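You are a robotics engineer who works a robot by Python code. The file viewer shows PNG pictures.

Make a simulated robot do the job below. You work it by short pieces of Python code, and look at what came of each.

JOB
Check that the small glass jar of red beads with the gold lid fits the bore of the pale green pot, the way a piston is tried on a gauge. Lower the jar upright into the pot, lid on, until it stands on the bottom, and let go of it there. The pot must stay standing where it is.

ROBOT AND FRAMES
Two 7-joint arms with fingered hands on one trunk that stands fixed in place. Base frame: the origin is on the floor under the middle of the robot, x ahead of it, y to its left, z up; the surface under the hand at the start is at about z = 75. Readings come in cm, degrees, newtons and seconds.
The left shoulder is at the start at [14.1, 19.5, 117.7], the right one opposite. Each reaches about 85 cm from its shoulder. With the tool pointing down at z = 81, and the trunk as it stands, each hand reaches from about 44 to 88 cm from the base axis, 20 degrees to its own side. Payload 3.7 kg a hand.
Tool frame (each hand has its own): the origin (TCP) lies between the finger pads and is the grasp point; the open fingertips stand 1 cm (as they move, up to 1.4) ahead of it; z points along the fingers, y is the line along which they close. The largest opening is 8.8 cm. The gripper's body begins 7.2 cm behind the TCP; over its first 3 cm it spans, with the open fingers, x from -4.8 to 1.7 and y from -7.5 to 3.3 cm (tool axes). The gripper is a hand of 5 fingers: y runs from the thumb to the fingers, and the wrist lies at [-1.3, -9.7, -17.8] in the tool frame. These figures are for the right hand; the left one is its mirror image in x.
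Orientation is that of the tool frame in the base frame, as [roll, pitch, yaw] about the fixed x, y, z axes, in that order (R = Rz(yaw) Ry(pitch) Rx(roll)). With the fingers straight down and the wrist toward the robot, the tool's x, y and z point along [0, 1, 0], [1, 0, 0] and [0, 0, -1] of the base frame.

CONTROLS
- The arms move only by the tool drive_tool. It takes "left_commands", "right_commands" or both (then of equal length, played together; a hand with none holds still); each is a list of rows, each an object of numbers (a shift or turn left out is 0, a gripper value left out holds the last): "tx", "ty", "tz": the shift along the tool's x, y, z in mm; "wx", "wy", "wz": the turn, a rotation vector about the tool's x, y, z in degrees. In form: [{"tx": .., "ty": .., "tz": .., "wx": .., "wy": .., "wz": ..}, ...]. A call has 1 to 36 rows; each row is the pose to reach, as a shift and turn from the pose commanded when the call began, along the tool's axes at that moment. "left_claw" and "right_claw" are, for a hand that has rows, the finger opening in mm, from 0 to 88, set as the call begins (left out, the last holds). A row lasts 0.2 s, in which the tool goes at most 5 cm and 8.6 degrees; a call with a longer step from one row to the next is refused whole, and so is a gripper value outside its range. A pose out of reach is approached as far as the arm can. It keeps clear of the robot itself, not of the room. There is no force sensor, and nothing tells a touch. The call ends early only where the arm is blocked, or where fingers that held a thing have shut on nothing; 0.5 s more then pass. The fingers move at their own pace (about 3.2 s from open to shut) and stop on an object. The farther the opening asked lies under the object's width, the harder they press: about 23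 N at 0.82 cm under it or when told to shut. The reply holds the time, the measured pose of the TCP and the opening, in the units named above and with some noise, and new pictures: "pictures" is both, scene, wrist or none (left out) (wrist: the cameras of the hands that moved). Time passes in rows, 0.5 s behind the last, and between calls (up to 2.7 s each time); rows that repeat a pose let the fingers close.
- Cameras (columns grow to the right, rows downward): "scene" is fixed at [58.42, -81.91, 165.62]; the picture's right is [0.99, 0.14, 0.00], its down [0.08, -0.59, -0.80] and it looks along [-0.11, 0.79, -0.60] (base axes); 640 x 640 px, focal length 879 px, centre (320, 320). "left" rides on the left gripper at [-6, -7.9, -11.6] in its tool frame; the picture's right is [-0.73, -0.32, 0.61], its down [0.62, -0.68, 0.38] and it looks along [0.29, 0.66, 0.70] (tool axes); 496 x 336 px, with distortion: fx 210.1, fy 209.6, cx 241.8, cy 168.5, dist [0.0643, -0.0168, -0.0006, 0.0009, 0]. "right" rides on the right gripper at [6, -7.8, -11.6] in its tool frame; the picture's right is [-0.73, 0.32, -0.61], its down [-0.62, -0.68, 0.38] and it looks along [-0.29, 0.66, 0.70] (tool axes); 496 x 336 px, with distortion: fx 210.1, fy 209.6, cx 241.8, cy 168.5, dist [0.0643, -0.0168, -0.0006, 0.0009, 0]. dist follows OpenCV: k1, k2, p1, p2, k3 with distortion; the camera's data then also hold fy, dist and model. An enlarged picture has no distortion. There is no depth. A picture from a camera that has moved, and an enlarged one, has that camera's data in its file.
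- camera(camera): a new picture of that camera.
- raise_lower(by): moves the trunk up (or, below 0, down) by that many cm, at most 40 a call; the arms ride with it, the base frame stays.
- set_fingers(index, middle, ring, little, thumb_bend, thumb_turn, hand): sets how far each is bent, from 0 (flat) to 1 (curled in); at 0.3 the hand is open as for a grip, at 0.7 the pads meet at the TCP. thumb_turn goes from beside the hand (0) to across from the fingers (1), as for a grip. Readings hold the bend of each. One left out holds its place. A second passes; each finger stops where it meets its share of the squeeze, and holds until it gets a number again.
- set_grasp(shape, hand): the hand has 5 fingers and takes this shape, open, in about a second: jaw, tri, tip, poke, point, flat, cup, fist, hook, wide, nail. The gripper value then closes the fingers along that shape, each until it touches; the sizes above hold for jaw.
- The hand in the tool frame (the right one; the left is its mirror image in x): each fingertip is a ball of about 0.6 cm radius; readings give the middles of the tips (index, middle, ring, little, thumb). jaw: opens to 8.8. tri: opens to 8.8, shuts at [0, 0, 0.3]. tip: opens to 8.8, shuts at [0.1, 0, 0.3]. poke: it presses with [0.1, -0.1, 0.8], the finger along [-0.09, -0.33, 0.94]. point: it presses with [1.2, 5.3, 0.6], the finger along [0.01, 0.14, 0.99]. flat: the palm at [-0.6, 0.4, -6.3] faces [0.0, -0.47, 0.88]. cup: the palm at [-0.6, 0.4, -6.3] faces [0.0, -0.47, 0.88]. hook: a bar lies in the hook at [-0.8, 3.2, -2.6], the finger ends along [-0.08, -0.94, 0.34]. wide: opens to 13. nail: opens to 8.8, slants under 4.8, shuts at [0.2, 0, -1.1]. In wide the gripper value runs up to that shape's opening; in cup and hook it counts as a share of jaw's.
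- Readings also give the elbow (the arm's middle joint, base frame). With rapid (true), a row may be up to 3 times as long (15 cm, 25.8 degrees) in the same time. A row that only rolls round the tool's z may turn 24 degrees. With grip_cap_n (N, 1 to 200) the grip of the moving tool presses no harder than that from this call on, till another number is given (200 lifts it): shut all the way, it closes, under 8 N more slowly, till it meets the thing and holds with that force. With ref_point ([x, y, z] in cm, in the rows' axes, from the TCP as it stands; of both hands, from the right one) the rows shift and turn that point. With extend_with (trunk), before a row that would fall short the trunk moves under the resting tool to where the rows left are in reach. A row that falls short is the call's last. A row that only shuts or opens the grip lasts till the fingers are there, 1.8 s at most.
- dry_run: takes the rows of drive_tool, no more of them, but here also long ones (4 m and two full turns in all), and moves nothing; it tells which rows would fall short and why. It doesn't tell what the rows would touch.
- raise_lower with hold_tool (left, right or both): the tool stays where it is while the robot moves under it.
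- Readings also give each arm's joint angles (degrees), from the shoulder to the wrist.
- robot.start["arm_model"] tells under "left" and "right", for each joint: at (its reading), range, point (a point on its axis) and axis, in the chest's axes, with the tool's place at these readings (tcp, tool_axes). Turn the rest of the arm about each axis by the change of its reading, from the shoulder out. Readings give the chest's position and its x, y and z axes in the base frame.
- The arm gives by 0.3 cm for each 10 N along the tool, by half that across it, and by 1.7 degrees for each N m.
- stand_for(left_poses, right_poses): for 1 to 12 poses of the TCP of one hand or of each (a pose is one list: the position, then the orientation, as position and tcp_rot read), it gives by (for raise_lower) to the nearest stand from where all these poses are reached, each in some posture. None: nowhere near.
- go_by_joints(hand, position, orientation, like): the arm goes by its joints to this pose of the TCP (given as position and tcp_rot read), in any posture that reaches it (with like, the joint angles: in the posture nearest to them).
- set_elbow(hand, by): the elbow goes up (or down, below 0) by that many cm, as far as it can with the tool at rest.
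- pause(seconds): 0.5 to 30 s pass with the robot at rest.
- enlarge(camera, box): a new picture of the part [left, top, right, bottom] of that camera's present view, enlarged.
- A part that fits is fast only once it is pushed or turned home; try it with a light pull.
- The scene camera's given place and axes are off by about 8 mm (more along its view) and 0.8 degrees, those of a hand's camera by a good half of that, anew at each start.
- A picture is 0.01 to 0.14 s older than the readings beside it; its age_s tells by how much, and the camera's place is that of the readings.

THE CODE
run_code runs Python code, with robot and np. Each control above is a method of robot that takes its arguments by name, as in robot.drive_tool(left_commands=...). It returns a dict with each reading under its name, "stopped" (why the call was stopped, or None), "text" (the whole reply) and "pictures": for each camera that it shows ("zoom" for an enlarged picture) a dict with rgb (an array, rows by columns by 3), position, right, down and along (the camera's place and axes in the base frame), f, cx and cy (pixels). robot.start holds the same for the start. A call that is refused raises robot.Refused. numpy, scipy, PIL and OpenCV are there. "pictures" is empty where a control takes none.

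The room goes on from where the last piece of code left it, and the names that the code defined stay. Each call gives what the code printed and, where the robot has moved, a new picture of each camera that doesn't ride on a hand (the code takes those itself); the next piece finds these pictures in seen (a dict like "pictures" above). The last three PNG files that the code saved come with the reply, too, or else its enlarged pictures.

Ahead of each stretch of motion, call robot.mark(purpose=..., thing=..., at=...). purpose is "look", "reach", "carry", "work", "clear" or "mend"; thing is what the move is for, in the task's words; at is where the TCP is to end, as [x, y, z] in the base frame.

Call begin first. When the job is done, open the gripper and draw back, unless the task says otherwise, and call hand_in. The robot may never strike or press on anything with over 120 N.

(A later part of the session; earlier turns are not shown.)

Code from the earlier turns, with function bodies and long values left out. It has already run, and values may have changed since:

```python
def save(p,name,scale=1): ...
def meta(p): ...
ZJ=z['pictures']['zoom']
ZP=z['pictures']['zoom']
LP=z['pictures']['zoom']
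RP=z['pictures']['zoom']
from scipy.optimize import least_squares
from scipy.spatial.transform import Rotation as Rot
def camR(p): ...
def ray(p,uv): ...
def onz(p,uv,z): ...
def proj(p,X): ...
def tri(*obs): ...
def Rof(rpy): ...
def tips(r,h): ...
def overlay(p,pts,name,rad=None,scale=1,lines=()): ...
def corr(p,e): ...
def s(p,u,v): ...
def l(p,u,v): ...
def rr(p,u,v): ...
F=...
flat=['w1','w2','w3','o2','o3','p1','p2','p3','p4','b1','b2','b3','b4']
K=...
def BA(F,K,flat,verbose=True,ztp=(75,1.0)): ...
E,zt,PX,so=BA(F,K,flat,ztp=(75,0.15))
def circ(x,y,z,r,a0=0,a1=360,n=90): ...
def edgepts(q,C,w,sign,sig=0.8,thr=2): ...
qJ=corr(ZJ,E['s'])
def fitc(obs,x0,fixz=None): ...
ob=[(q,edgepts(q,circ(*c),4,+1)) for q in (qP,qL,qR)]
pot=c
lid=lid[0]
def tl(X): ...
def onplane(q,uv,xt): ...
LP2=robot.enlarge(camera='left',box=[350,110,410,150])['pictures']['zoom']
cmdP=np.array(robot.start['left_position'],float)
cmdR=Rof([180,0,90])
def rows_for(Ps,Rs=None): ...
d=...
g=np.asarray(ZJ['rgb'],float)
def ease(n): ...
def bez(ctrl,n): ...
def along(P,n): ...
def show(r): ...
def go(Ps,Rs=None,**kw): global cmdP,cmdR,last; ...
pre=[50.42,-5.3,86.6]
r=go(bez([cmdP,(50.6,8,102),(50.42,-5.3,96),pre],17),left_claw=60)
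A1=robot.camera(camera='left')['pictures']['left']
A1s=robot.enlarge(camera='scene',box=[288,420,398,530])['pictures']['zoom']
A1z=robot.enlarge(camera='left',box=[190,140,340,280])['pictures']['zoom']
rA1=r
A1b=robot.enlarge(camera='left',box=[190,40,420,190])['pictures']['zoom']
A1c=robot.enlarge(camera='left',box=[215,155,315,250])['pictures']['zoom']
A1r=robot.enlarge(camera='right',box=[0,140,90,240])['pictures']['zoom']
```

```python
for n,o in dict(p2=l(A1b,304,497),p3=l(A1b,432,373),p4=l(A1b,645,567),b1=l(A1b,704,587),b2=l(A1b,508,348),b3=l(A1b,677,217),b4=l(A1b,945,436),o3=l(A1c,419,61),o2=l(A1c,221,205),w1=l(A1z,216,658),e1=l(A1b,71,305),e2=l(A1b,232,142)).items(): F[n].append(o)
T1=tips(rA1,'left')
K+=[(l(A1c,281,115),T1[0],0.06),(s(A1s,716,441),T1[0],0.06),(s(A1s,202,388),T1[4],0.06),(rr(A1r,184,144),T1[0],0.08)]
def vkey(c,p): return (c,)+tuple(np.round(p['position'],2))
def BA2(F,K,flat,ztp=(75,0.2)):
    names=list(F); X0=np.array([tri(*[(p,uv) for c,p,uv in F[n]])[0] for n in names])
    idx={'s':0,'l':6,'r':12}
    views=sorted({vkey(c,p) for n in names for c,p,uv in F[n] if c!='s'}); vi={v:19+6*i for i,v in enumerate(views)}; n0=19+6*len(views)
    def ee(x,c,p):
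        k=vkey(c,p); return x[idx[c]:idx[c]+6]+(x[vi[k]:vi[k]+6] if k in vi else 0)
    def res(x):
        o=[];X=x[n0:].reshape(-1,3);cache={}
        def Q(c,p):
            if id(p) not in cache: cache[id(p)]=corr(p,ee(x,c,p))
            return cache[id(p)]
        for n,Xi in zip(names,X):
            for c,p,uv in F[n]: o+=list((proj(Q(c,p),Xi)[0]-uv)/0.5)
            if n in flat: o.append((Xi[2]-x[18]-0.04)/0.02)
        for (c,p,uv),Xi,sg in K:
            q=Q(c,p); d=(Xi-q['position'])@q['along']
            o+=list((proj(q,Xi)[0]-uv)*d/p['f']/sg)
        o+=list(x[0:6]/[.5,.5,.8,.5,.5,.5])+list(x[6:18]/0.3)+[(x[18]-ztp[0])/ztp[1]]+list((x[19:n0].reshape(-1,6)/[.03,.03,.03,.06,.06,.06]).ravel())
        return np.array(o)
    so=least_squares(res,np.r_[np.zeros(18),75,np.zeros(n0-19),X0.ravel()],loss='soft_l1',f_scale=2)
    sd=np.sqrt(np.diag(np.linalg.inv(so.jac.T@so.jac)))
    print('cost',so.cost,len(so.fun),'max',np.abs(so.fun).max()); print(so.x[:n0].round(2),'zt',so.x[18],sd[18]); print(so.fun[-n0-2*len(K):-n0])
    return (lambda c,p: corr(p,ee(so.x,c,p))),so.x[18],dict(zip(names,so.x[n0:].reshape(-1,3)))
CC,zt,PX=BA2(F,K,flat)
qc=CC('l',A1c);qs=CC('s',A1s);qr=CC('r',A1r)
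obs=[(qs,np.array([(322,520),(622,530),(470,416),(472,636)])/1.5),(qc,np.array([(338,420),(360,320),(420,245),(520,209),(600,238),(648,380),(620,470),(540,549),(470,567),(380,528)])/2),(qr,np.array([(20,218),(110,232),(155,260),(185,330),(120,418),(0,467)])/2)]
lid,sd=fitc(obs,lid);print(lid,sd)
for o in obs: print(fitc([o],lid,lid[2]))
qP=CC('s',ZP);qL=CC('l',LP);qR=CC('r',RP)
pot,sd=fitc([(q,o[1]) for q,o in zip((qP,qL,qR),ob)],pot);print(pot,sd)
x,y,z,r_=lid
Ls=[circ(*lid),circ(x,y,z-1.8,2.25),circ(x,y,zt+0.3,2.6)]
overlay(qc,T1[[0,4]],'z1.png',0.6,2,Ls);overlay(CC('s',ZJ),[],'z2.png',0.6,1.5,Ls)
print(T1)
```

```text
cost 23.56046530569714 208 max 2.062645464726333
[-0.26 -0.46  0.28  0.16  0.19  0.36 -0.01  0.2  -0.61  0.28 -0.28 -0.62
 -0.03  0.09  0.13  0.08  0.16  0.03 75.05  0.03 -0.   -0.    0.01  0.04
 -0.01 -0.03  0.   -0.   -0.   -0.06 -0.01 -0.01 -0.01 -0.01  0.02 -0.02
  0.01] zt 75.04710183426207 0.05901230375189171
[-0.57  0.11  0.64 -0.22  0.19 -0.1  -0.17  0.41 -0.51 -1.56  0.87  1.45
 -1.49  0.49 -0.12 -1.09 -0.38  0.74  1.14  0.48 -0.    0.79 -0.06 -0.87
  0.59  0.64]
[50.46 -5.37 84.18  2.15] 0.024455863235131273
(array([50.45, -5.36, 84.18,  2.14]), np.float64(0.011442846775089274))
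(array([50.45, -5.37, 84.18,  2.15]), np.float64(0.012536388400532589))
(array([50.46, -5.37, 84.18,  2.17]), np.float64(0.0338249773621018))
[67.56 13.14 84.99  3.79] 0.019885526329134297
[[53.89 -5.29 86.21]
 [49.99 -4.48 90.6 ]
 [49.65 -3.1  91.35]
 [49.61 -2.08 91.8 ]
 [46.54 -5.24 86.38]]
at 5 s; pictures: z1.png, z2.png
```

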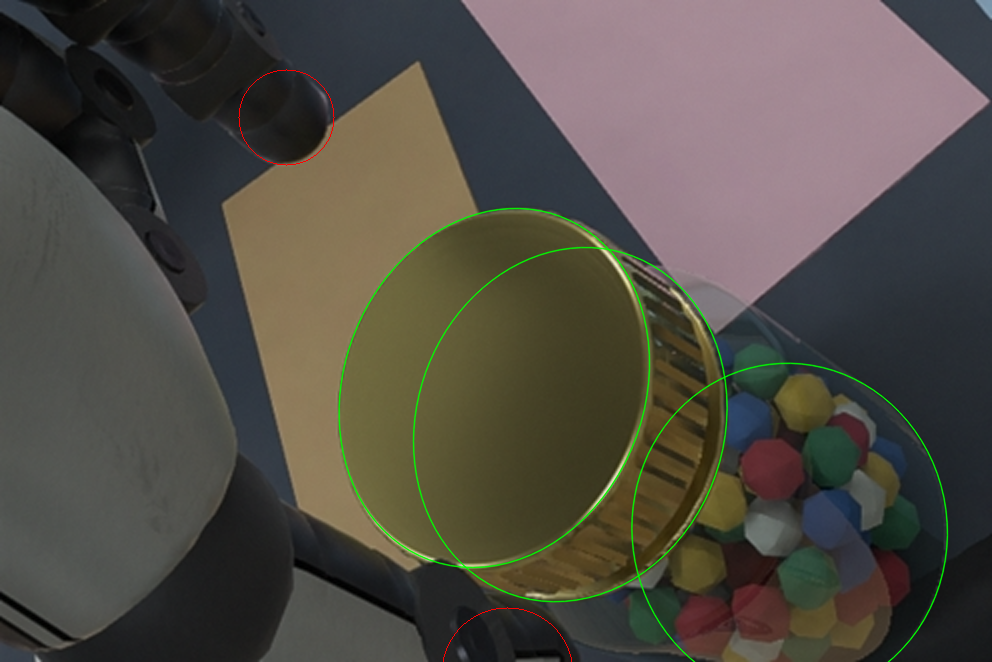

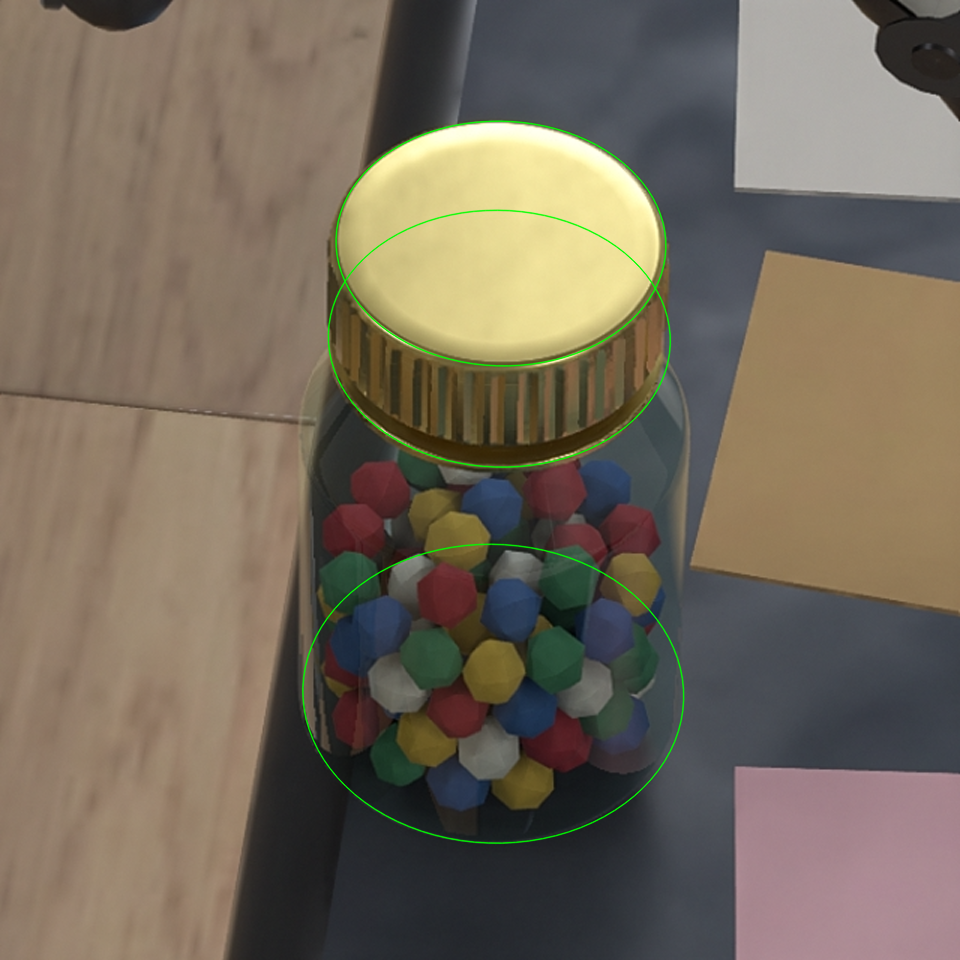

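```python
G=np.array([50.63,-5.40,83.96])
robot.mark(purpose='reach',thing='small glass jar with the gold lid',at=[50.5,-5.3,84.0])
r=go(bez([cmdP,(G[0],G[1],85.5),G],4))
print(tips(r,'left')[[0,4]])
mid=tips(r,'left')[[0,4]].mean(0)
if np.linalg.norm(mid[:2]-lid[:2])<0.15 and abs(mid[2]-83.65)<0.15:
    r=go([G],left_claw=0,grip_cap_n=12)
    print(tips(r,'left')[[0,4]])
rG=r
Gs=robot.enlarge(camera='scene',box=[288,440,398,550])['pictures']['zoom']
Gl=robot.enlarge(camera='left',box=[200,150,330,270])['pictures']['zoom']
overlay(CC('s',Gs),tips(r,'left')[[0,4]],'z1.png',0.6,1.5,Ls)
overlay(CC('l',Gl),tips(r,'left')[[0,4]],'z2.png',0.6,2,Ls)
```

```text
stopped None
time_s 6.1
left_position [50.48, -5.45, 83.85]
left_tcp_rot [180.0, 0.0, 90.0]
left_opening 6.33
left_bend [0.42, 0.93, 0.95, 0.96, 0.41, 1.0]
left_fingertips [[-0.09, 3.61, 0.4], [0.72, -0.29, -3.99], [2.1, -0.63, -4.74], [3.12, -0.67, -5.19], [-0.04, -3.74, 0.23]]
left_joint angles [82.8, 17.3, -95.7, 115.9, 26.2, -95.2, 98.6]
chest position [12.11, -0.02, 118.23]
right_position [53.4, -23.1, 106.68]
[[54.09 -5.54 83.45]
 [46.74 -5.49 83.62]]
at 6 s; pictures: scene, z1.png, z2.png
```

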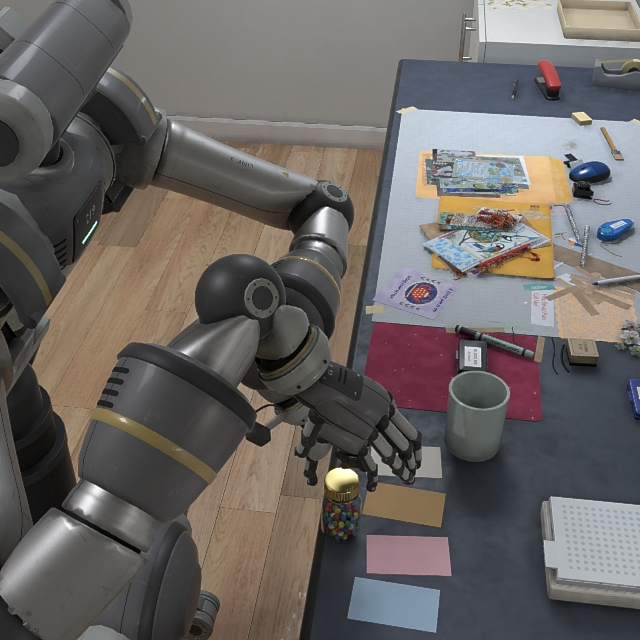

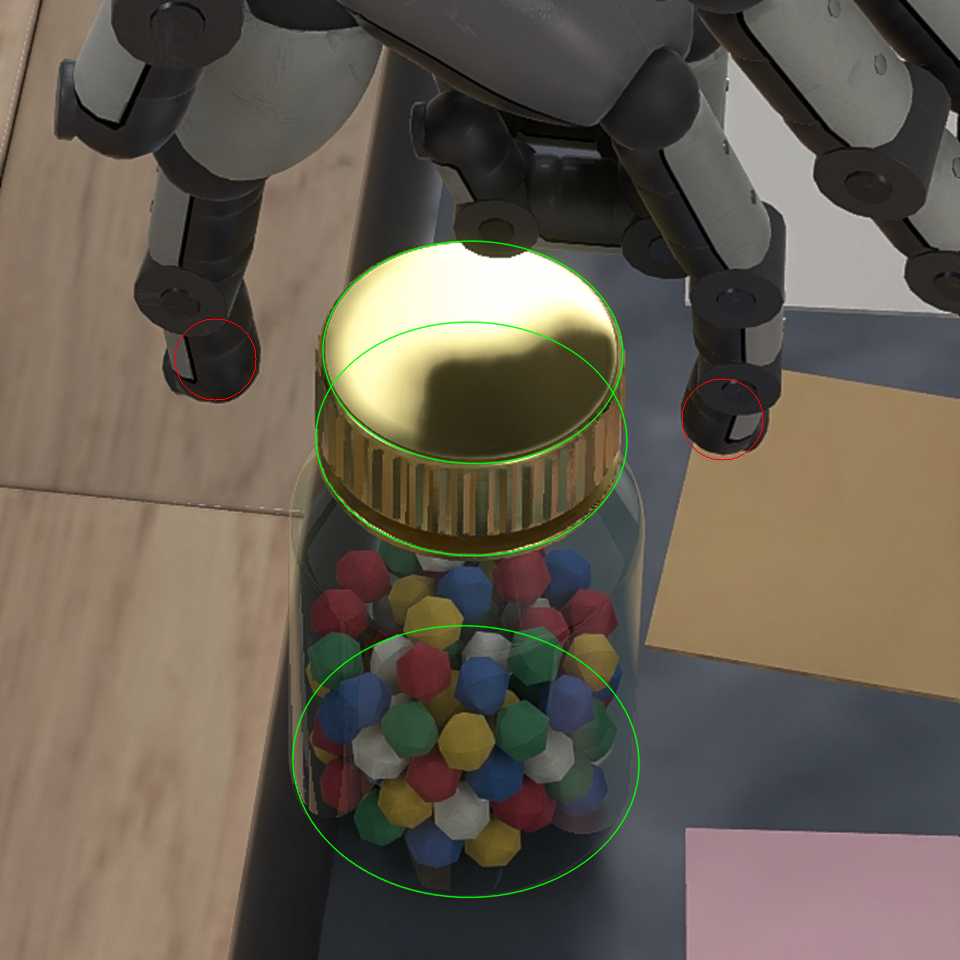

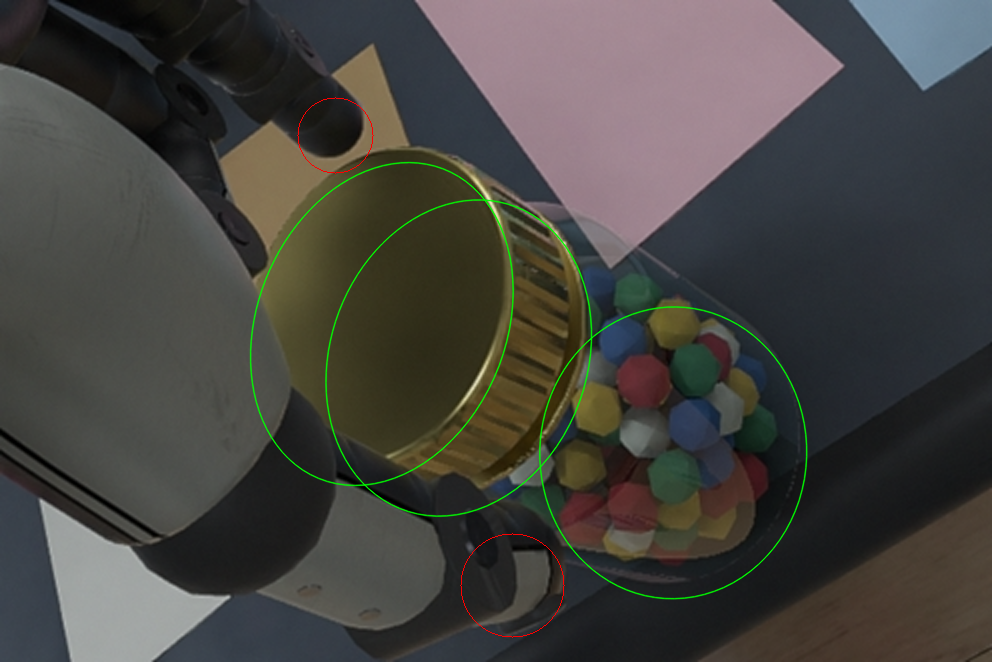

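```python
print(meta(Gl))
robot.mark(purpose='reach',thing='small glass jar with the gold lid',at=[50.5,-5.33,83.95])
G=cmdP+[0.02,0.11,0.07]
r=go([G],left_claw=0,grip_cap_n=12)
print(tips(r,'left')[[0,4]])
rG=r
Gs=robot.enlarge(camera='scene',box=[288,440,398,550])['pictures']['zoom']
Gl=robot.enlarge(camera='left',box=[200,150,330,270])['pictures']['zoom']
print(meta(Gl))
overlay(CC('s',Gs),tips(r,'left')[[0,4]],'z1.png',0.6,1.5,Ls)
overlay(CC('l',Gl),tips(r,'left')[[0,4]],'z2.png',0.6,2,Ls)
```

```text
{'position': array([ 42.71, -11.47,  95.54]), 'right': array([-0.32, -0.73, -0.61]), 'down': array([-0.68,  0.62, -0.39]), 'along': array([ 0.66,  0.29, -0.69]), 'f': 584.7, 'cx': 184.6, 'cy': 51.4, 'age_s': 0.102}
stopped None
time_s 6.8
left_position [50.57, -5.37, 84.01]
left_tcp_rot [180.0, 0.0, 90.0]
left_opening 5.6
left_bend [0.46, 0.93, 0.95, 0.96, 0.43, 1.0]
left_fingertips [[-0.08, 3.15, 0.34], [0.72, -0.29, -3.99], [2.1, -0.63, -4.74], [3.12, -0.67, -5.19], [0.01, -3.34, 0.35]]
left_joint angles [82.9, 17.5, -95.6, 116.0, 26.3, -95.1, 98.5]
chest position [12.11, -0.02, 118.23]
right_position [53.4, -23.1, 106.68]
[[53.72 -5.45 83.67]
 [47.23 -5.36 83.66]]
{'position': array([ 42.66, -11.33,  95.58]), 'right': array([-0.32, -0.73, -0.61]), 'down': array([-0.68,  0.62, -0.38]), 'along': array([ 0.66,  0.29, -0.7 ]), 'f': 584.7, 'cx': 184.6, 'cy': 51.4, 'age_s': 0.119}
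at 7 s; pictures: scene, z1.png, z2.png
```

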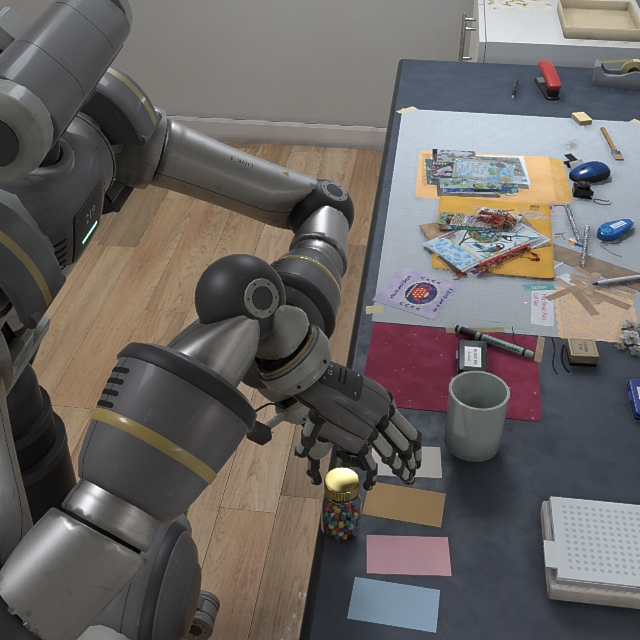

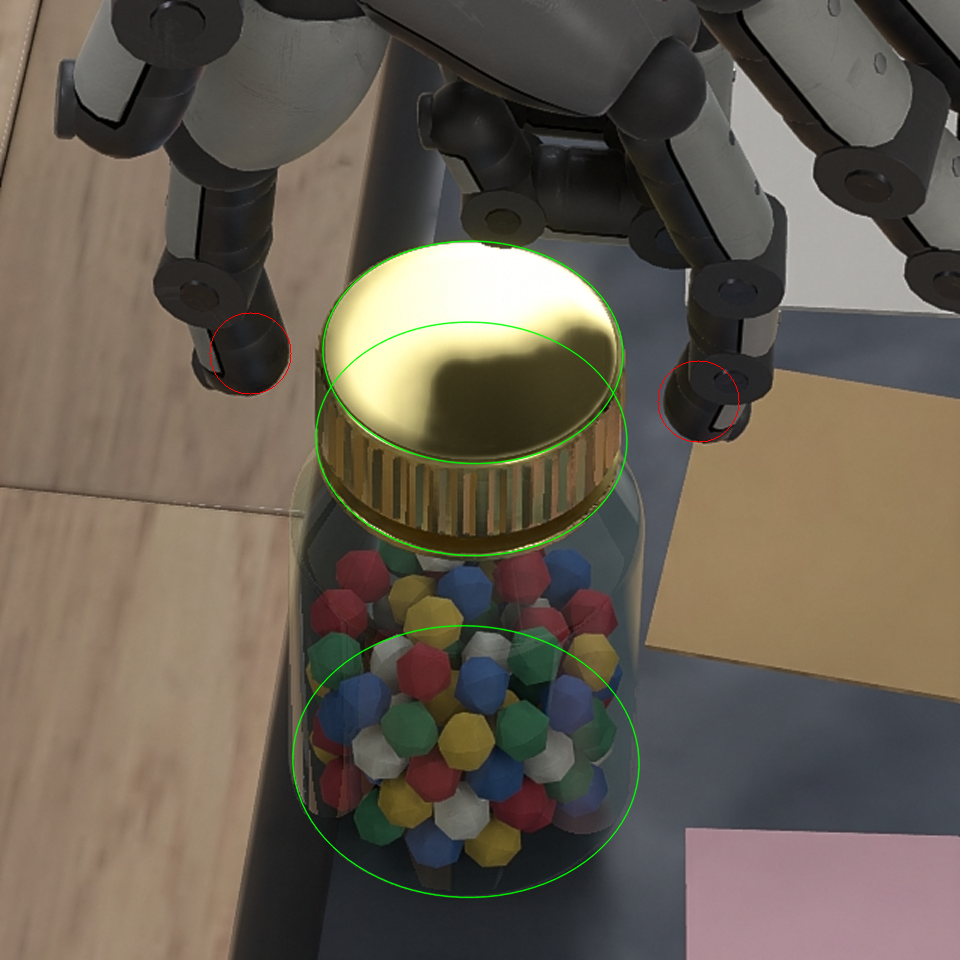

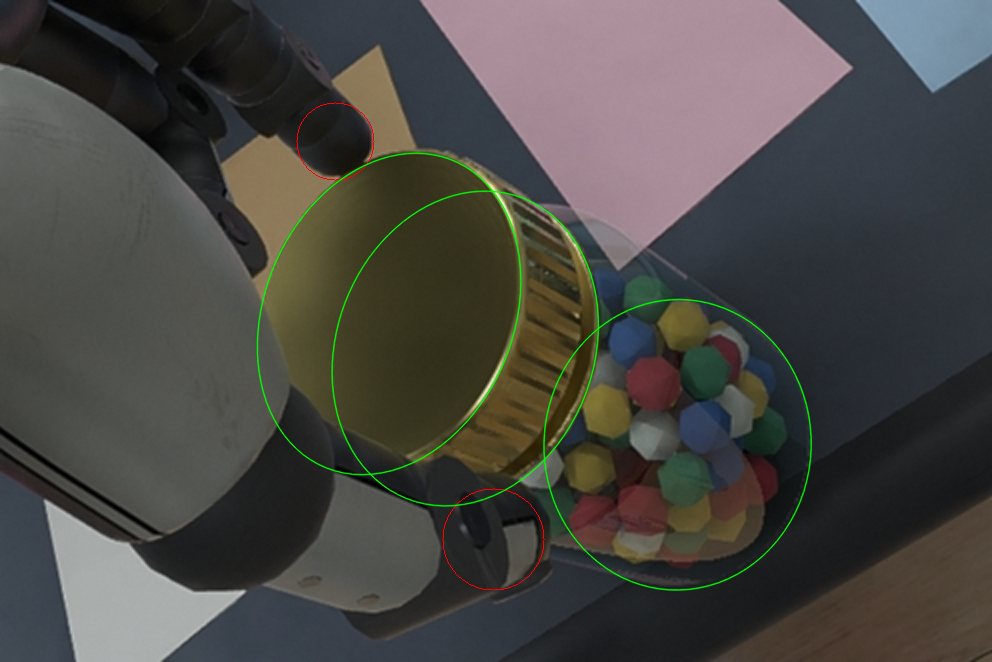

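```python
r=robot.pause(seconds=0.5); show(r)
print(tips(r,'left')[[0,4]])
rG=r
Gs=robot.enlarge(camera='scene',box=[288,440,398,550])['pictures']['zoom']
Gl=robot.enlarge(camera='left',box=[200,150,330,270])['pictures']['zoom']
print(meta(Gl))
overlay(CC('s',Gs),tips(r,'left')[[0,4]],'z1.png',0.6,1.5,Ls)
overlay(CC('l',Gl),tips(r,'left')[[0,4]],'z2.png',0.6,2,Ls)
```

```text
stopped None
time_s 7.8
left_position [50.58, -5.37, 83.99]
left_tcp_rot [180.0, 0.0, 90.0]
left_opening 3.85
left_bend [0.54, 0.95, 0.96, 0.98, 0.51, 1.0]
left_fingertips [[-0.09, 2.26, 0.32], [0.72, -0.28, -4.19], [2.06, -0.6, -4.76], [3.15, -0.74, -5.39], [-0.05, -2.83, 0.26]]
left_joint angles [82.9, 17.5, -95.6, 116.0, 26.3, -95.1, 98.5]
chest position [12.13, -0.02, 118.23]
right_position [53.41, -23.1, 106.67]
[[52.84 -5.46 83.67]
 [47.75 -5.42 83.73]]
{'position': array([ 42.67, -11.34,  95.55]), 'right': array([-0.32, -0.73, -0.61]), 'down': array([-0.68,  0.62, -0.38]), 'along': array([ 0.66,  0.29, -0.7 ]), 'f': 584.7, 'cx': 184.6, 'cy': 51.4, 'age_s': 0.108}
at 8 s; pictures: scene, z1.png, z2.png
```

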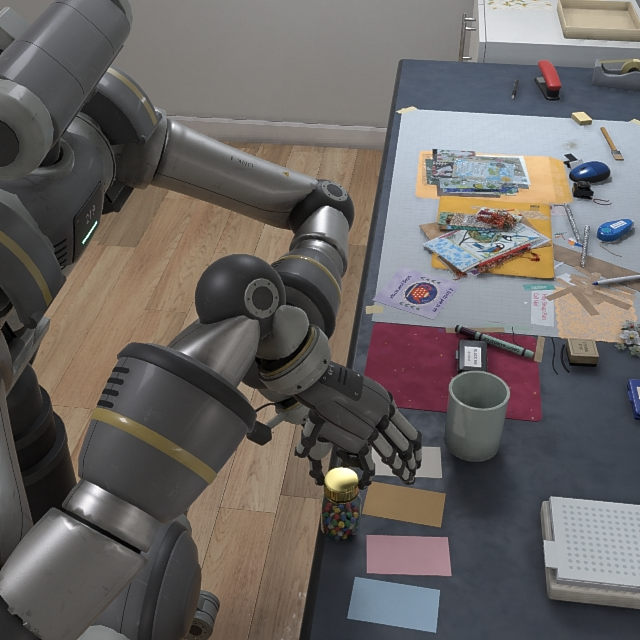

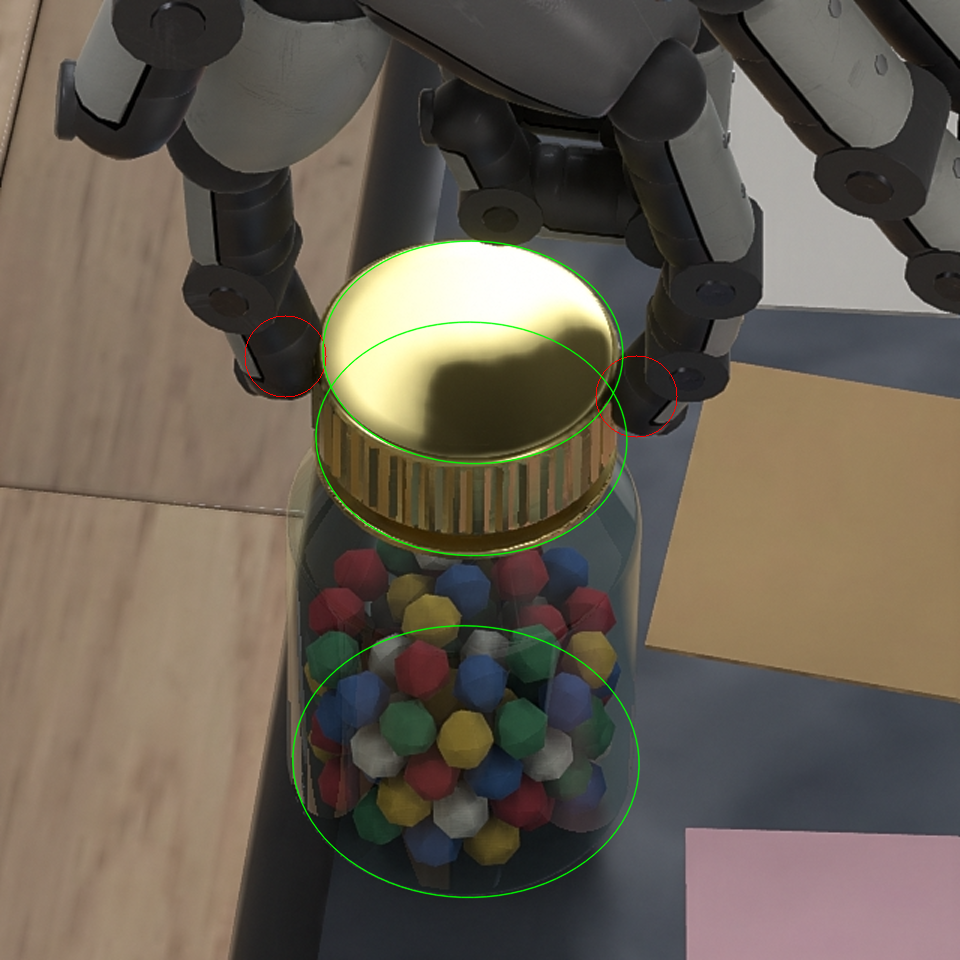

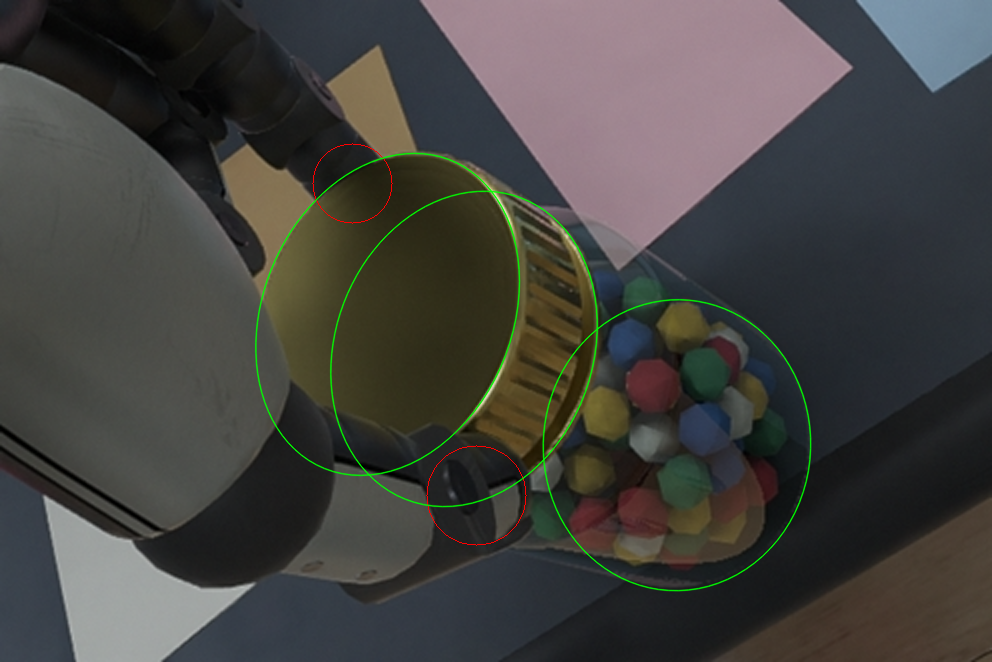

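```python
Gs=robot.enlarge(camera='scene',box=[288,440,398,550])['pictures']['zoom']
Gl=robot.enlarge(camera='left',box=[200,150,330,270])['pictures']['zoom']
Gr=robot.enlarge(camera='right',box=[0,160,60,230])['pictures']['zoom']
overlay(CC('s',Gs),tips(r,'left')[[0,4]],'z1.png',0.6,1.5,Ls)
overlay(CC('l',Gl),tips(r,'left')[[0,4]],'z2.png',0.6,2,Ls)
overlay(CC('r',Gr),tips(r,'left')[[0,4]],'z3.png',0.6,2,Ls)
```

```text
at 8 s; pictures: z1.png, z2.png, z3.png
```

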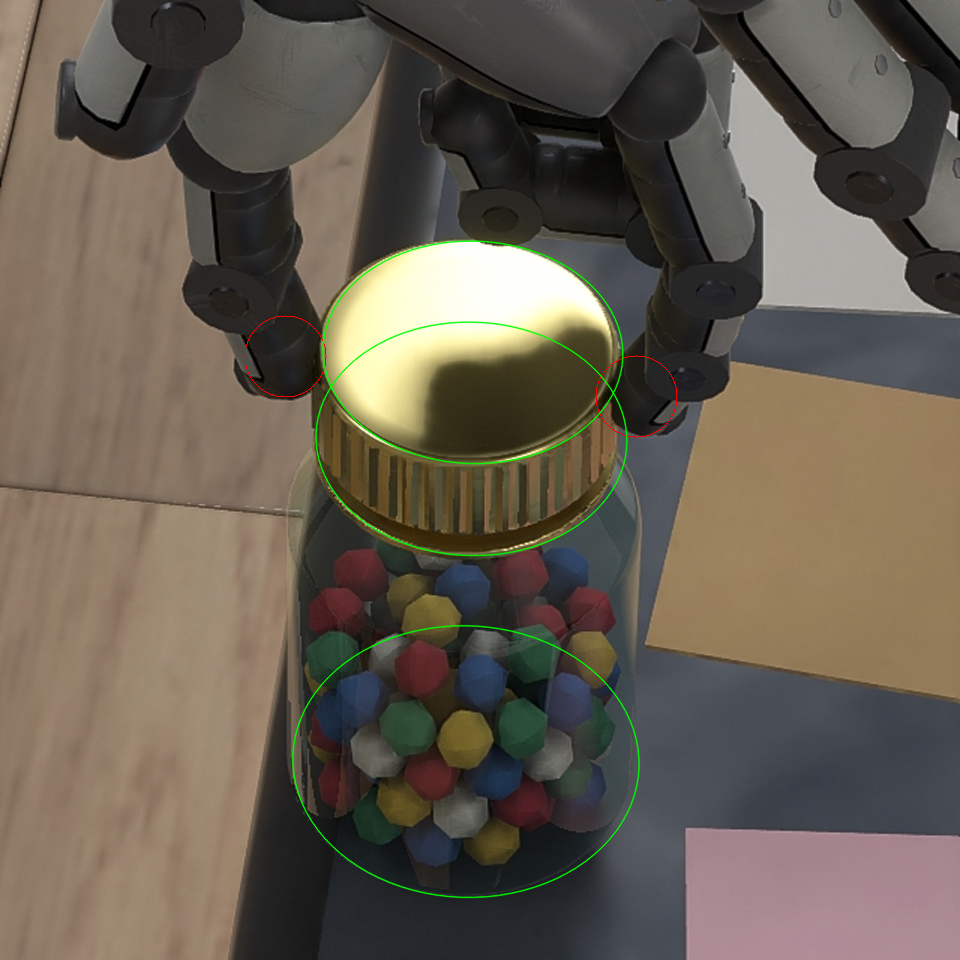

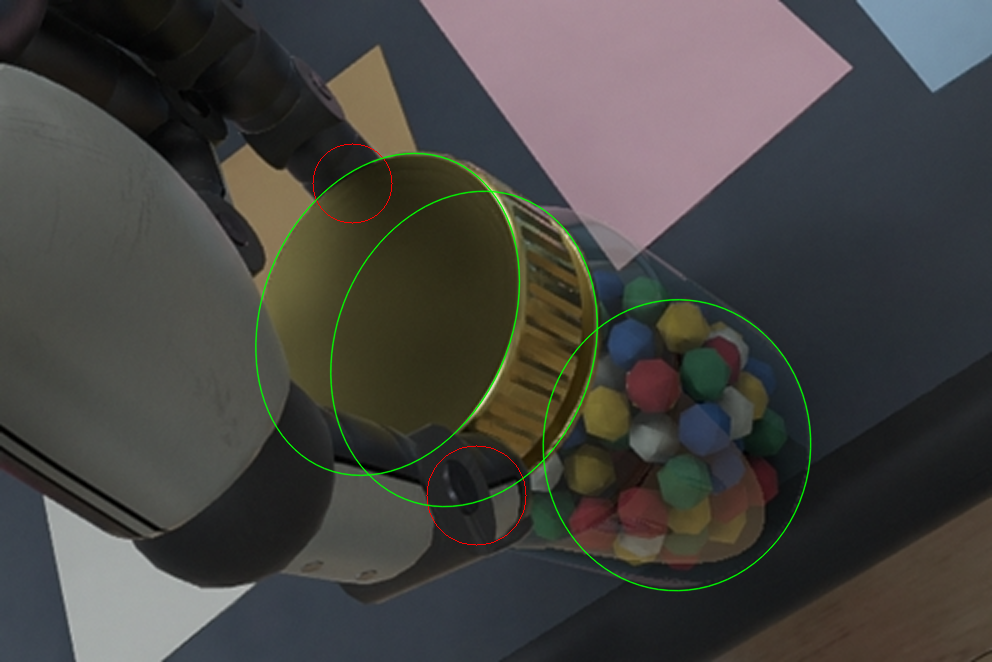

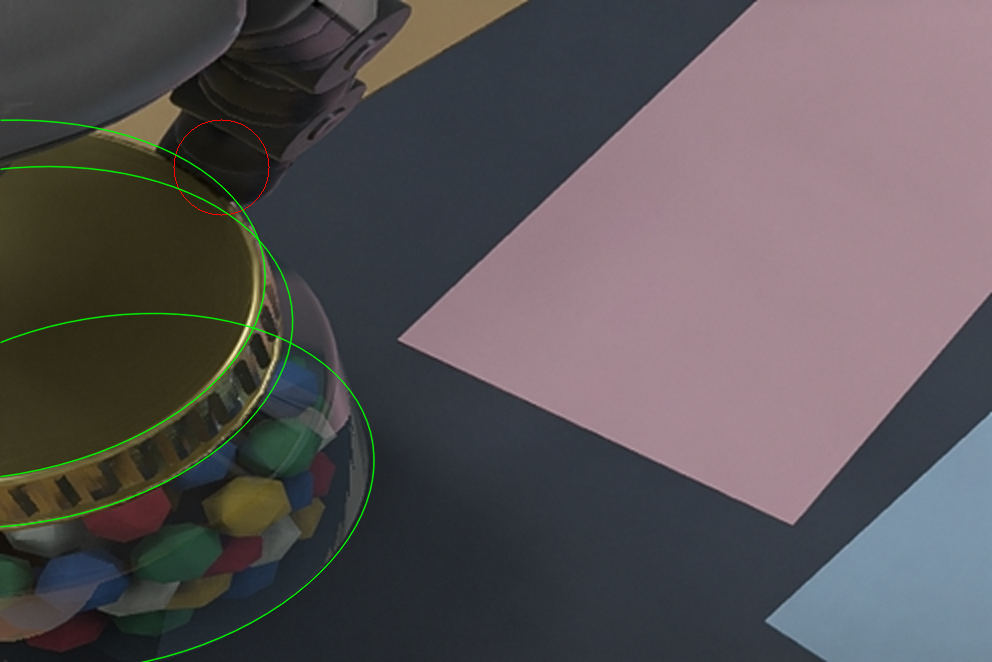

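```python
robot.mark(purpose='carry',thing='small glass jar with the gold lid',at=[67.75,13.15,84.5])
r=go(bez([cmdP,cmdP+[0.1,0.1,1.5],cmdP+[0.4,0.4,3.0]],5))
def look(r,sbox,tag=None,lines=None):
    a=robot.enlarge(camera='scene',box=sbox)['pictures']['zoom']
    b=robot.enlarge(camera='left',box=[200,150,330,270])['pictures']['zoom']
    d=np.array(r['left_position'])-rG['left_position']
    L=[c+d for c in Ls]+(lines or [])
    overlay(CC('s',a),tips(r,'left')[[0,4]],'z1.png',0.6,1.5,L)
    overlay(CC('l',b),tips(r,'left')[[0,4]],'z2.png',0.6,2,L)
    return a,b
Us,Ul=look(r,[290,420,400,530]); rU=r
```

```text
stopped None
time_s 9.2
left_position [50.97, -4.83, 86.95]
left_tcp_rot [180.0, 0.0, 90.0]
left_opening 3.67
left_bend [0.54, 1.0, 1.0, 1.0, 0.54, 1.0]
left_fingertips [[0.06, 2.3, 0.29], [0.66, -0.17, -4.96], [2.06, -0.43, -5.56], [3.11, -0.46, -5.91], [0.01, -2.7, 0.17]]
left_joint angles [85.7, 18.3, -93.1, 118.5, 30.1, -97.4, 97.6]
chest position [12.14, -0.02, 118.21]
right_position [53.41, -23.1, 106.68]
at 9 s; pictures: scene, z1.png, z2.png
```

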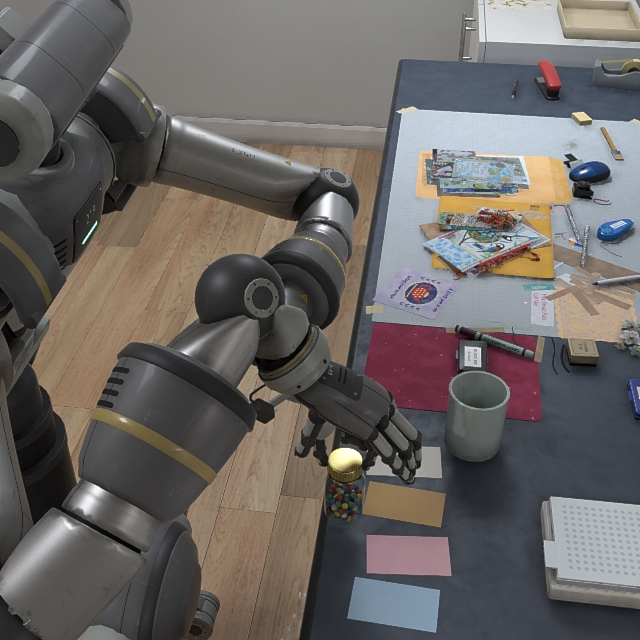

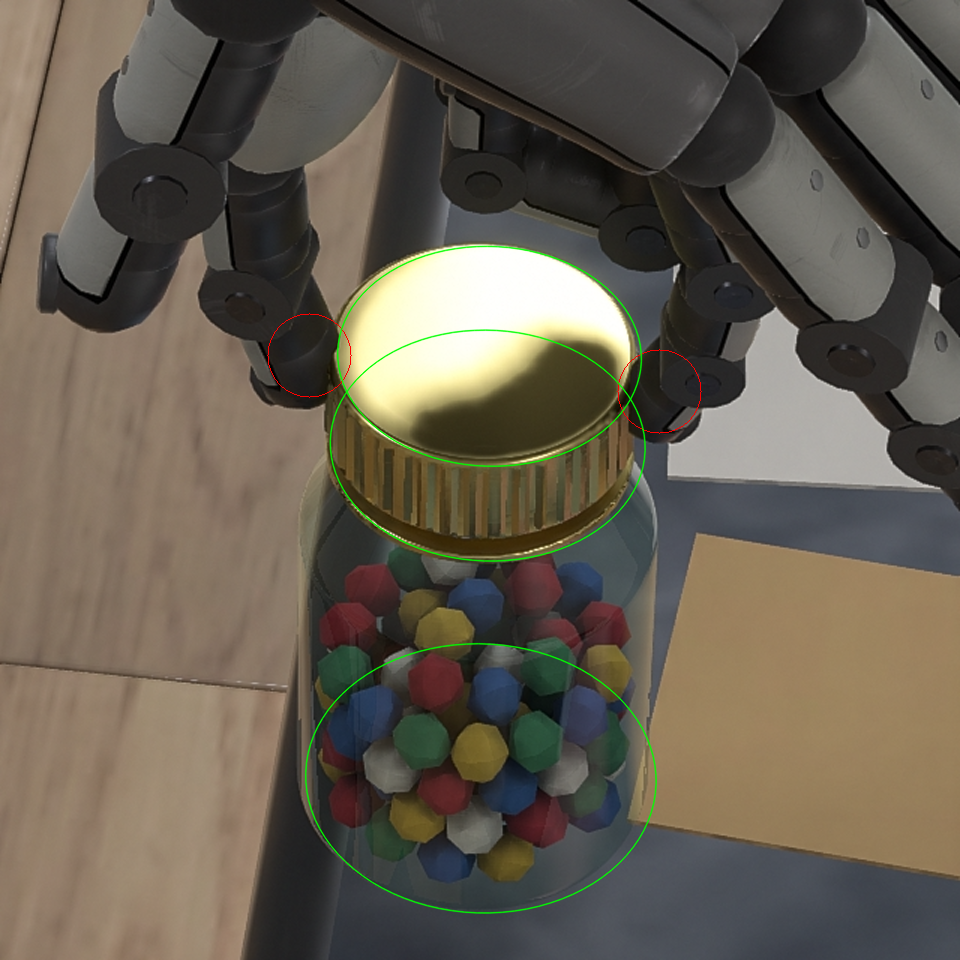

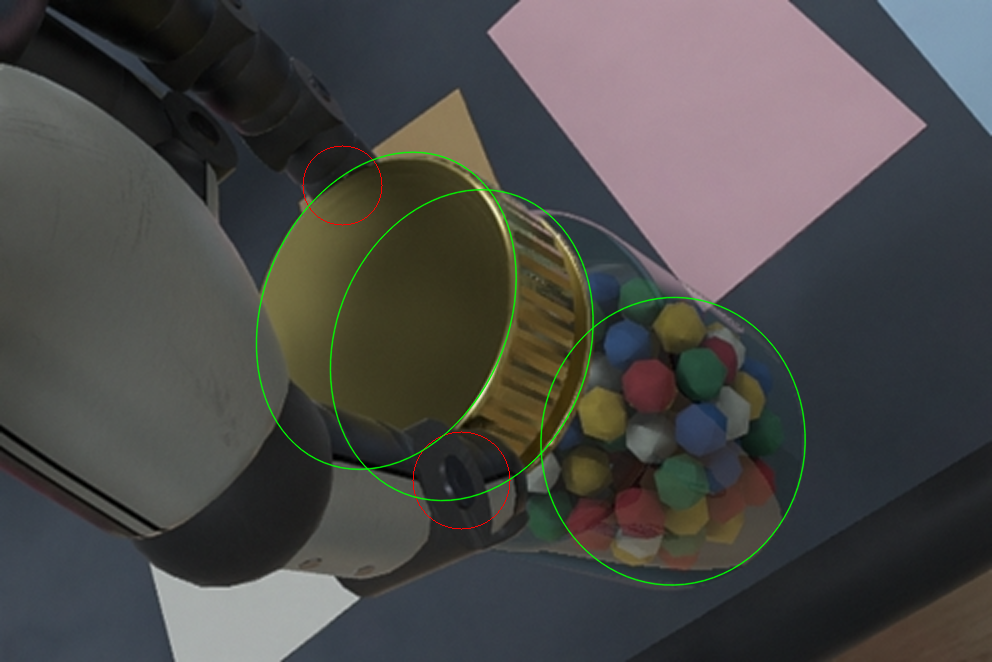

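```python
H=np.array([67.82,13.12,95.0])
Ps=bez([cmdP,cmdP+[1,1,10],(59,4,100),(66.5,11.8,99.5),H],15)
print(np.c_[Ps,np.linalg.norm(Ps[:,:2]-pot[:2],axis=1),Ps[:,2]-8.95], np.linalg.norm(np.diff(Ps,axis=0),axis=1).max())
assert all((np.linalg.norm(p[:2]-pot[:2])>9) or p[2]-8.95>85.9 for p in Ps)
robot.mark(purpose='carry',thing='small glass jar with the gold lid',at=[67.75,13.15,84.5])
r=go(Ps); rH=r
Hs,Hl=look(r,[420,285,550,415],lines=[circ(*pot)])
Hl2=robot.enlarge(camera='left',box=[250,190,370,290])['pictures']['zoom']
q=CC('l',Hl2); q['rgb']=(255*(np.asarray(q['rgb'],float)/255)**0.55).astype(np.uint8)
overlay(q,[],'z3.png',None,2,[circ(*pot)])
```

```text
[[51.09 -4.85 87.37 24.39 78.42]
 [51.23 -4.71 88.35 24.19 79.4 ]
 [51.57 -4.34 89.9  23.69 80.95]
 [52.25 -3.6  91.84 22.68 82.89]
 [53.38 -2.36 93.86 21.   84.91]
 [54.97 -0.61 95.67 18.64 86.72]
 [56.9   1.5  97.06 15.78 88.11]
 [59.02  3.81 97.96 12.65 89.01]
 [61.17  6.13 98.37  9.49 89.42]
 [63.21  8.3  98.33  6.51 89.38]
 [64.99 10.18 97.88  3.91 88.93]
 [66.39 11.65 97.08  1.89 88.13]
 [67.3  12.59 96.11  0.61 87.16]
 [67.72 13.02 95.31  0.2  86.36]
 [67.82 13.12 95.    0.26 86.05]] 3.2578777821896825
stopped None
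time_s 12.6
left_position [67.81, 13.17, 94.85]
left_tcp_rot [180.0, 0.0, 90.0]
left_opening 3.62
left_bend [0.54, 1.0, 1.0, 1.0, 0.54, 1.0]
left_fingertips [[-0.11, 2.32, 0.23], [0.66, -0.17, -4.96], [2.06, -0.43, -5.56], [3.11, -0.46, -5.91], [0.06, -2.73, 0.29]]
left_joint angles [93.9, 42.0, -79.9, 103.3, 47.3, -75.1, 63.7]
chest position [12.18, -0.03, 118.17]
right_position [53.42, -23.1, 106.68]
at 13 s; pictures: scene, z1.png, z2.png, z3.png
```

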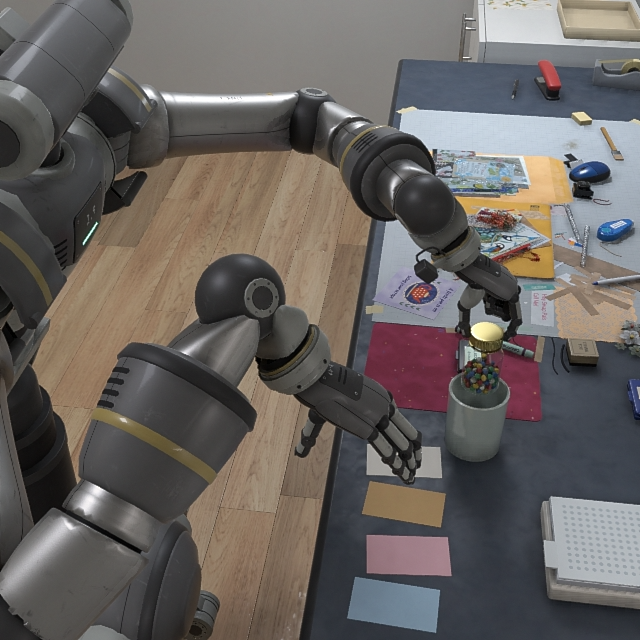

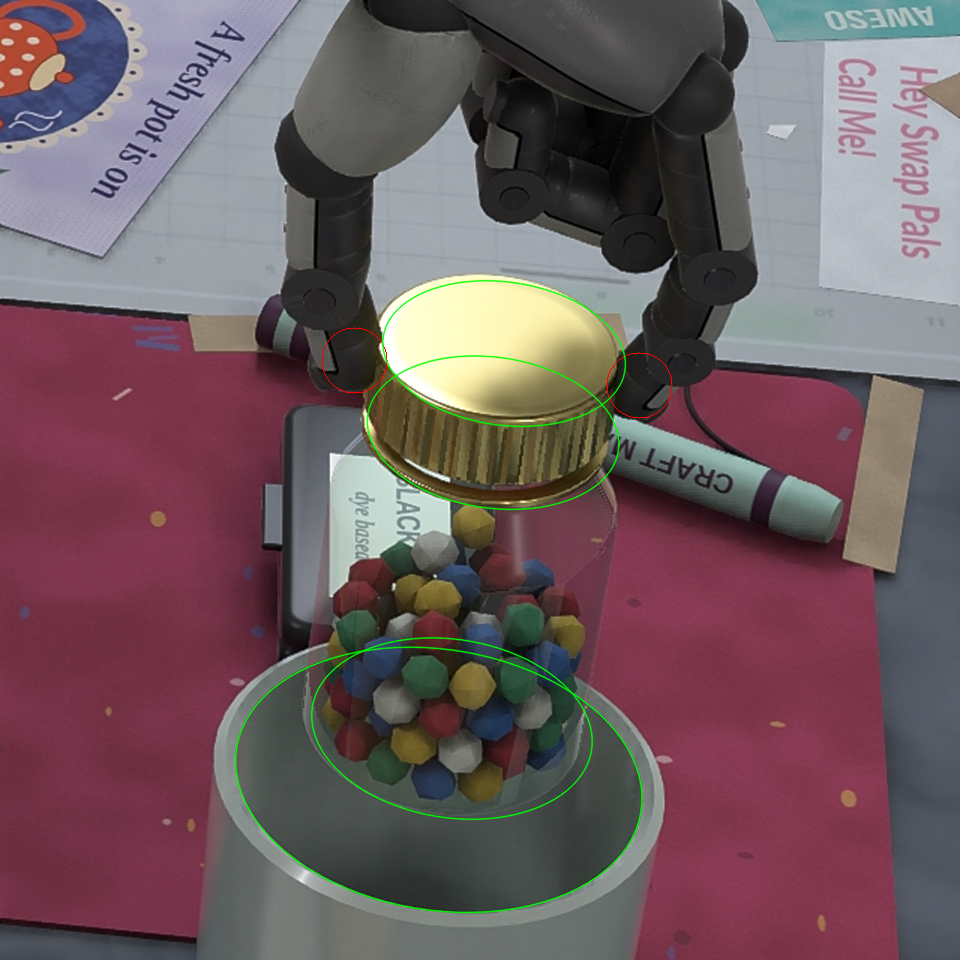

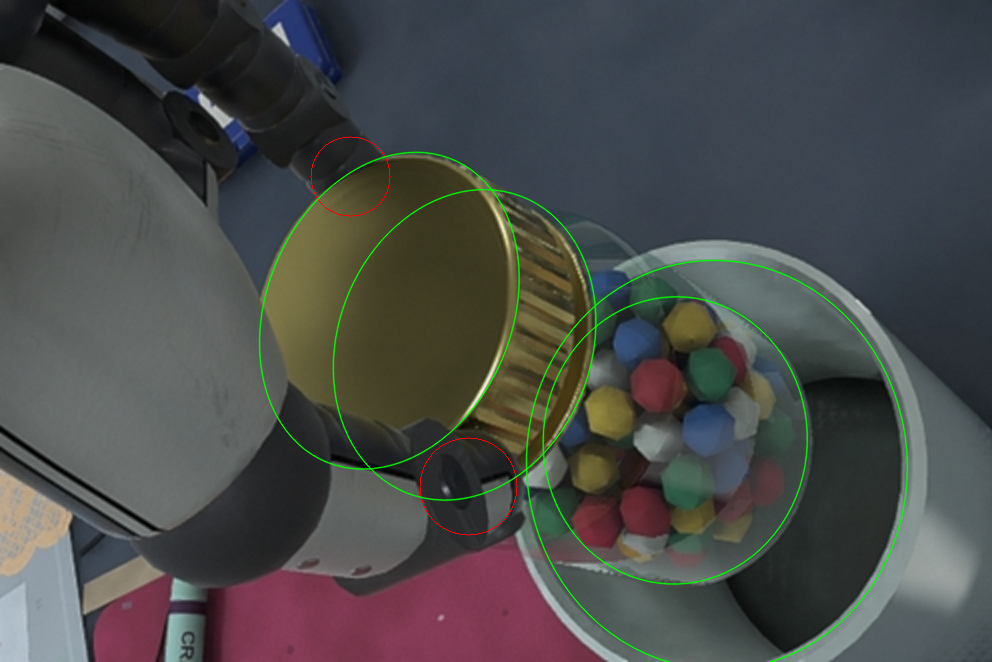

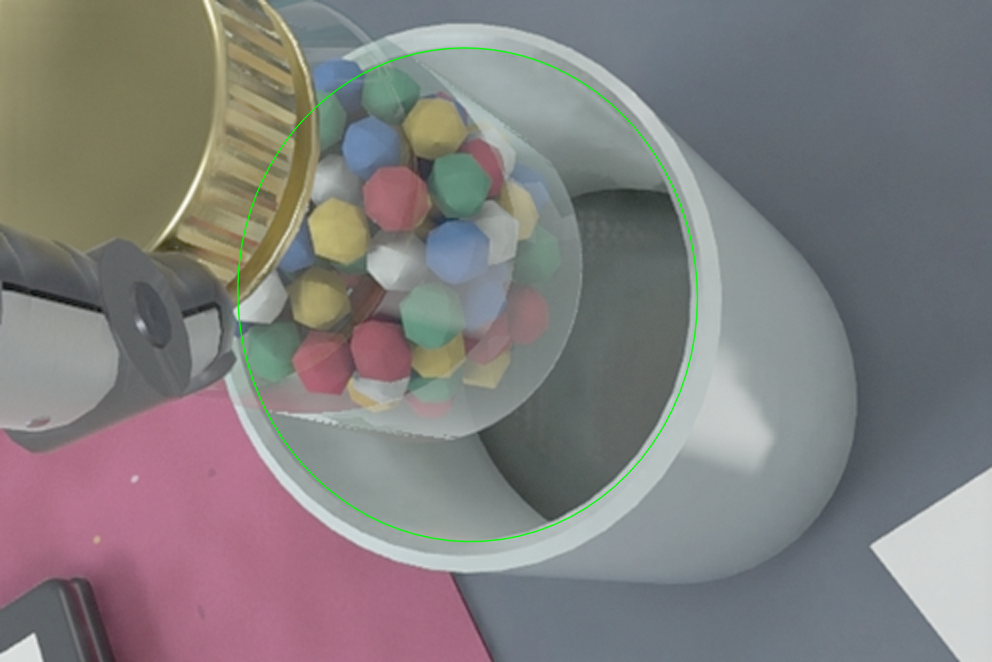

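```python
q=CC('l',Hl2)
rim=np.array([(692,290),(680,210),(640,126),(560,62),(470,45),(672,388),(625,465),(555,519),(460,540),(340,500),(265,405)])/2
def rs(d):
    qq=dict(q); qq['position']=q['position']+[d[0],d[1],0]
    return np.linalg.norm(onz(qq,rim,pot[2])[:,:2]-pot[:2],axis=1)-d[2]
so=least_squares(rs,[0,0,3.8]); print(so.x,so.fun)
q['position']=q['position']+[so.x[0],so.x[1],0]
fl=np.array([(575,198),(620,189),(668,192),(480,433),(510,483),(548,520)])/2
uv2=np.array([(290,384),(350,337),(420,304),(500,286),(600,280)])/2
for h in (0.2,0.3,0.4,0.5,0.6,0.8,1.0): print(h,np.linalg.norm(onz(q,fl,zt+h)[:,:2]-pot[:2],axis=1),np.linalg.norm(onz(CC('l',LP2),uv2,zt+h)[:,:2]-pot[:2],axis=1))
print(fitc([(q,fl),(CC('l',LP2),uv2)],[67.5,13.1,75.5,3.6]))
# finger outlines in plane y=13.15
qs=CC('s',Hs)
def ony(q,uv,y):
    d=ray(q,np.array(uv)/1.5);o=q['position'];return o+d*((y-o[1])/d[:,1])[:,None]
print('thumb',ony(qs,[(308,372),(352,360),(305,335),(281,292)],13.1))
print('index',ony(qs,[(670,405),(640,390),(716,358),(730,315)],13.1))
print('lid',ony(qs,[(501,346)],13.15))
```

```text
[-0.09 -0.01  3.81] [-0.03 -0.02  0.06  0.06 -0.05 -0.05 -0.02  0.02  0.05  0.05 -0.06]
0.2 [3.58 3.57 3.58 3.72 3.72 3.72] [3.77 3.82 3.82 3.76 3.73]
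0.3 [3.55 3.55 3.56 3.69 3.7  3.71] [3.71 3.76 3.76 3.69 3.67]
0.4 [3.51 3.52 3.55 3.65 3.67 3.69] [3.66 3.7  3.69 3.63 3.61]
0.5 [3.48 3.5  3.53 3.62 3.65 3.68] [3.6  3.63 3.63 3.56 3.55]
0.6 [3.45 3.47 3.52 3.59 3.63 3.66] [3.54 3.57 3.56 3.5  3.5 ]
0.8 [3.39 3.43 3.49 3.52 3.58 3.63] [3.43 3.44 3.43 3.37 3.38]
1.0 [3.32 3.38 3.46 3.46 3.53 3.6 ] [3.32 3.32 3.3  3.24 3.27]
(array([67.49, 13.19, 75.74,  3.55]), np.float64(0.028219205097115334))
thumb [[64.28 13.1  94.31]
 [65.04 13.1  94.65]
 [64.15 13.1  95.13]
 [63.64 13.1  96.05]]
index [[70.73 13.1  94.2 ]
 [70.17 13.1  94.48]
 [71.4  13.1  95.33]
 [71.52 13.1  96.3 ]]
lid [[67.63 13.15 95.19]]
at 13 s; pictures: none, as the robot has not moved
```

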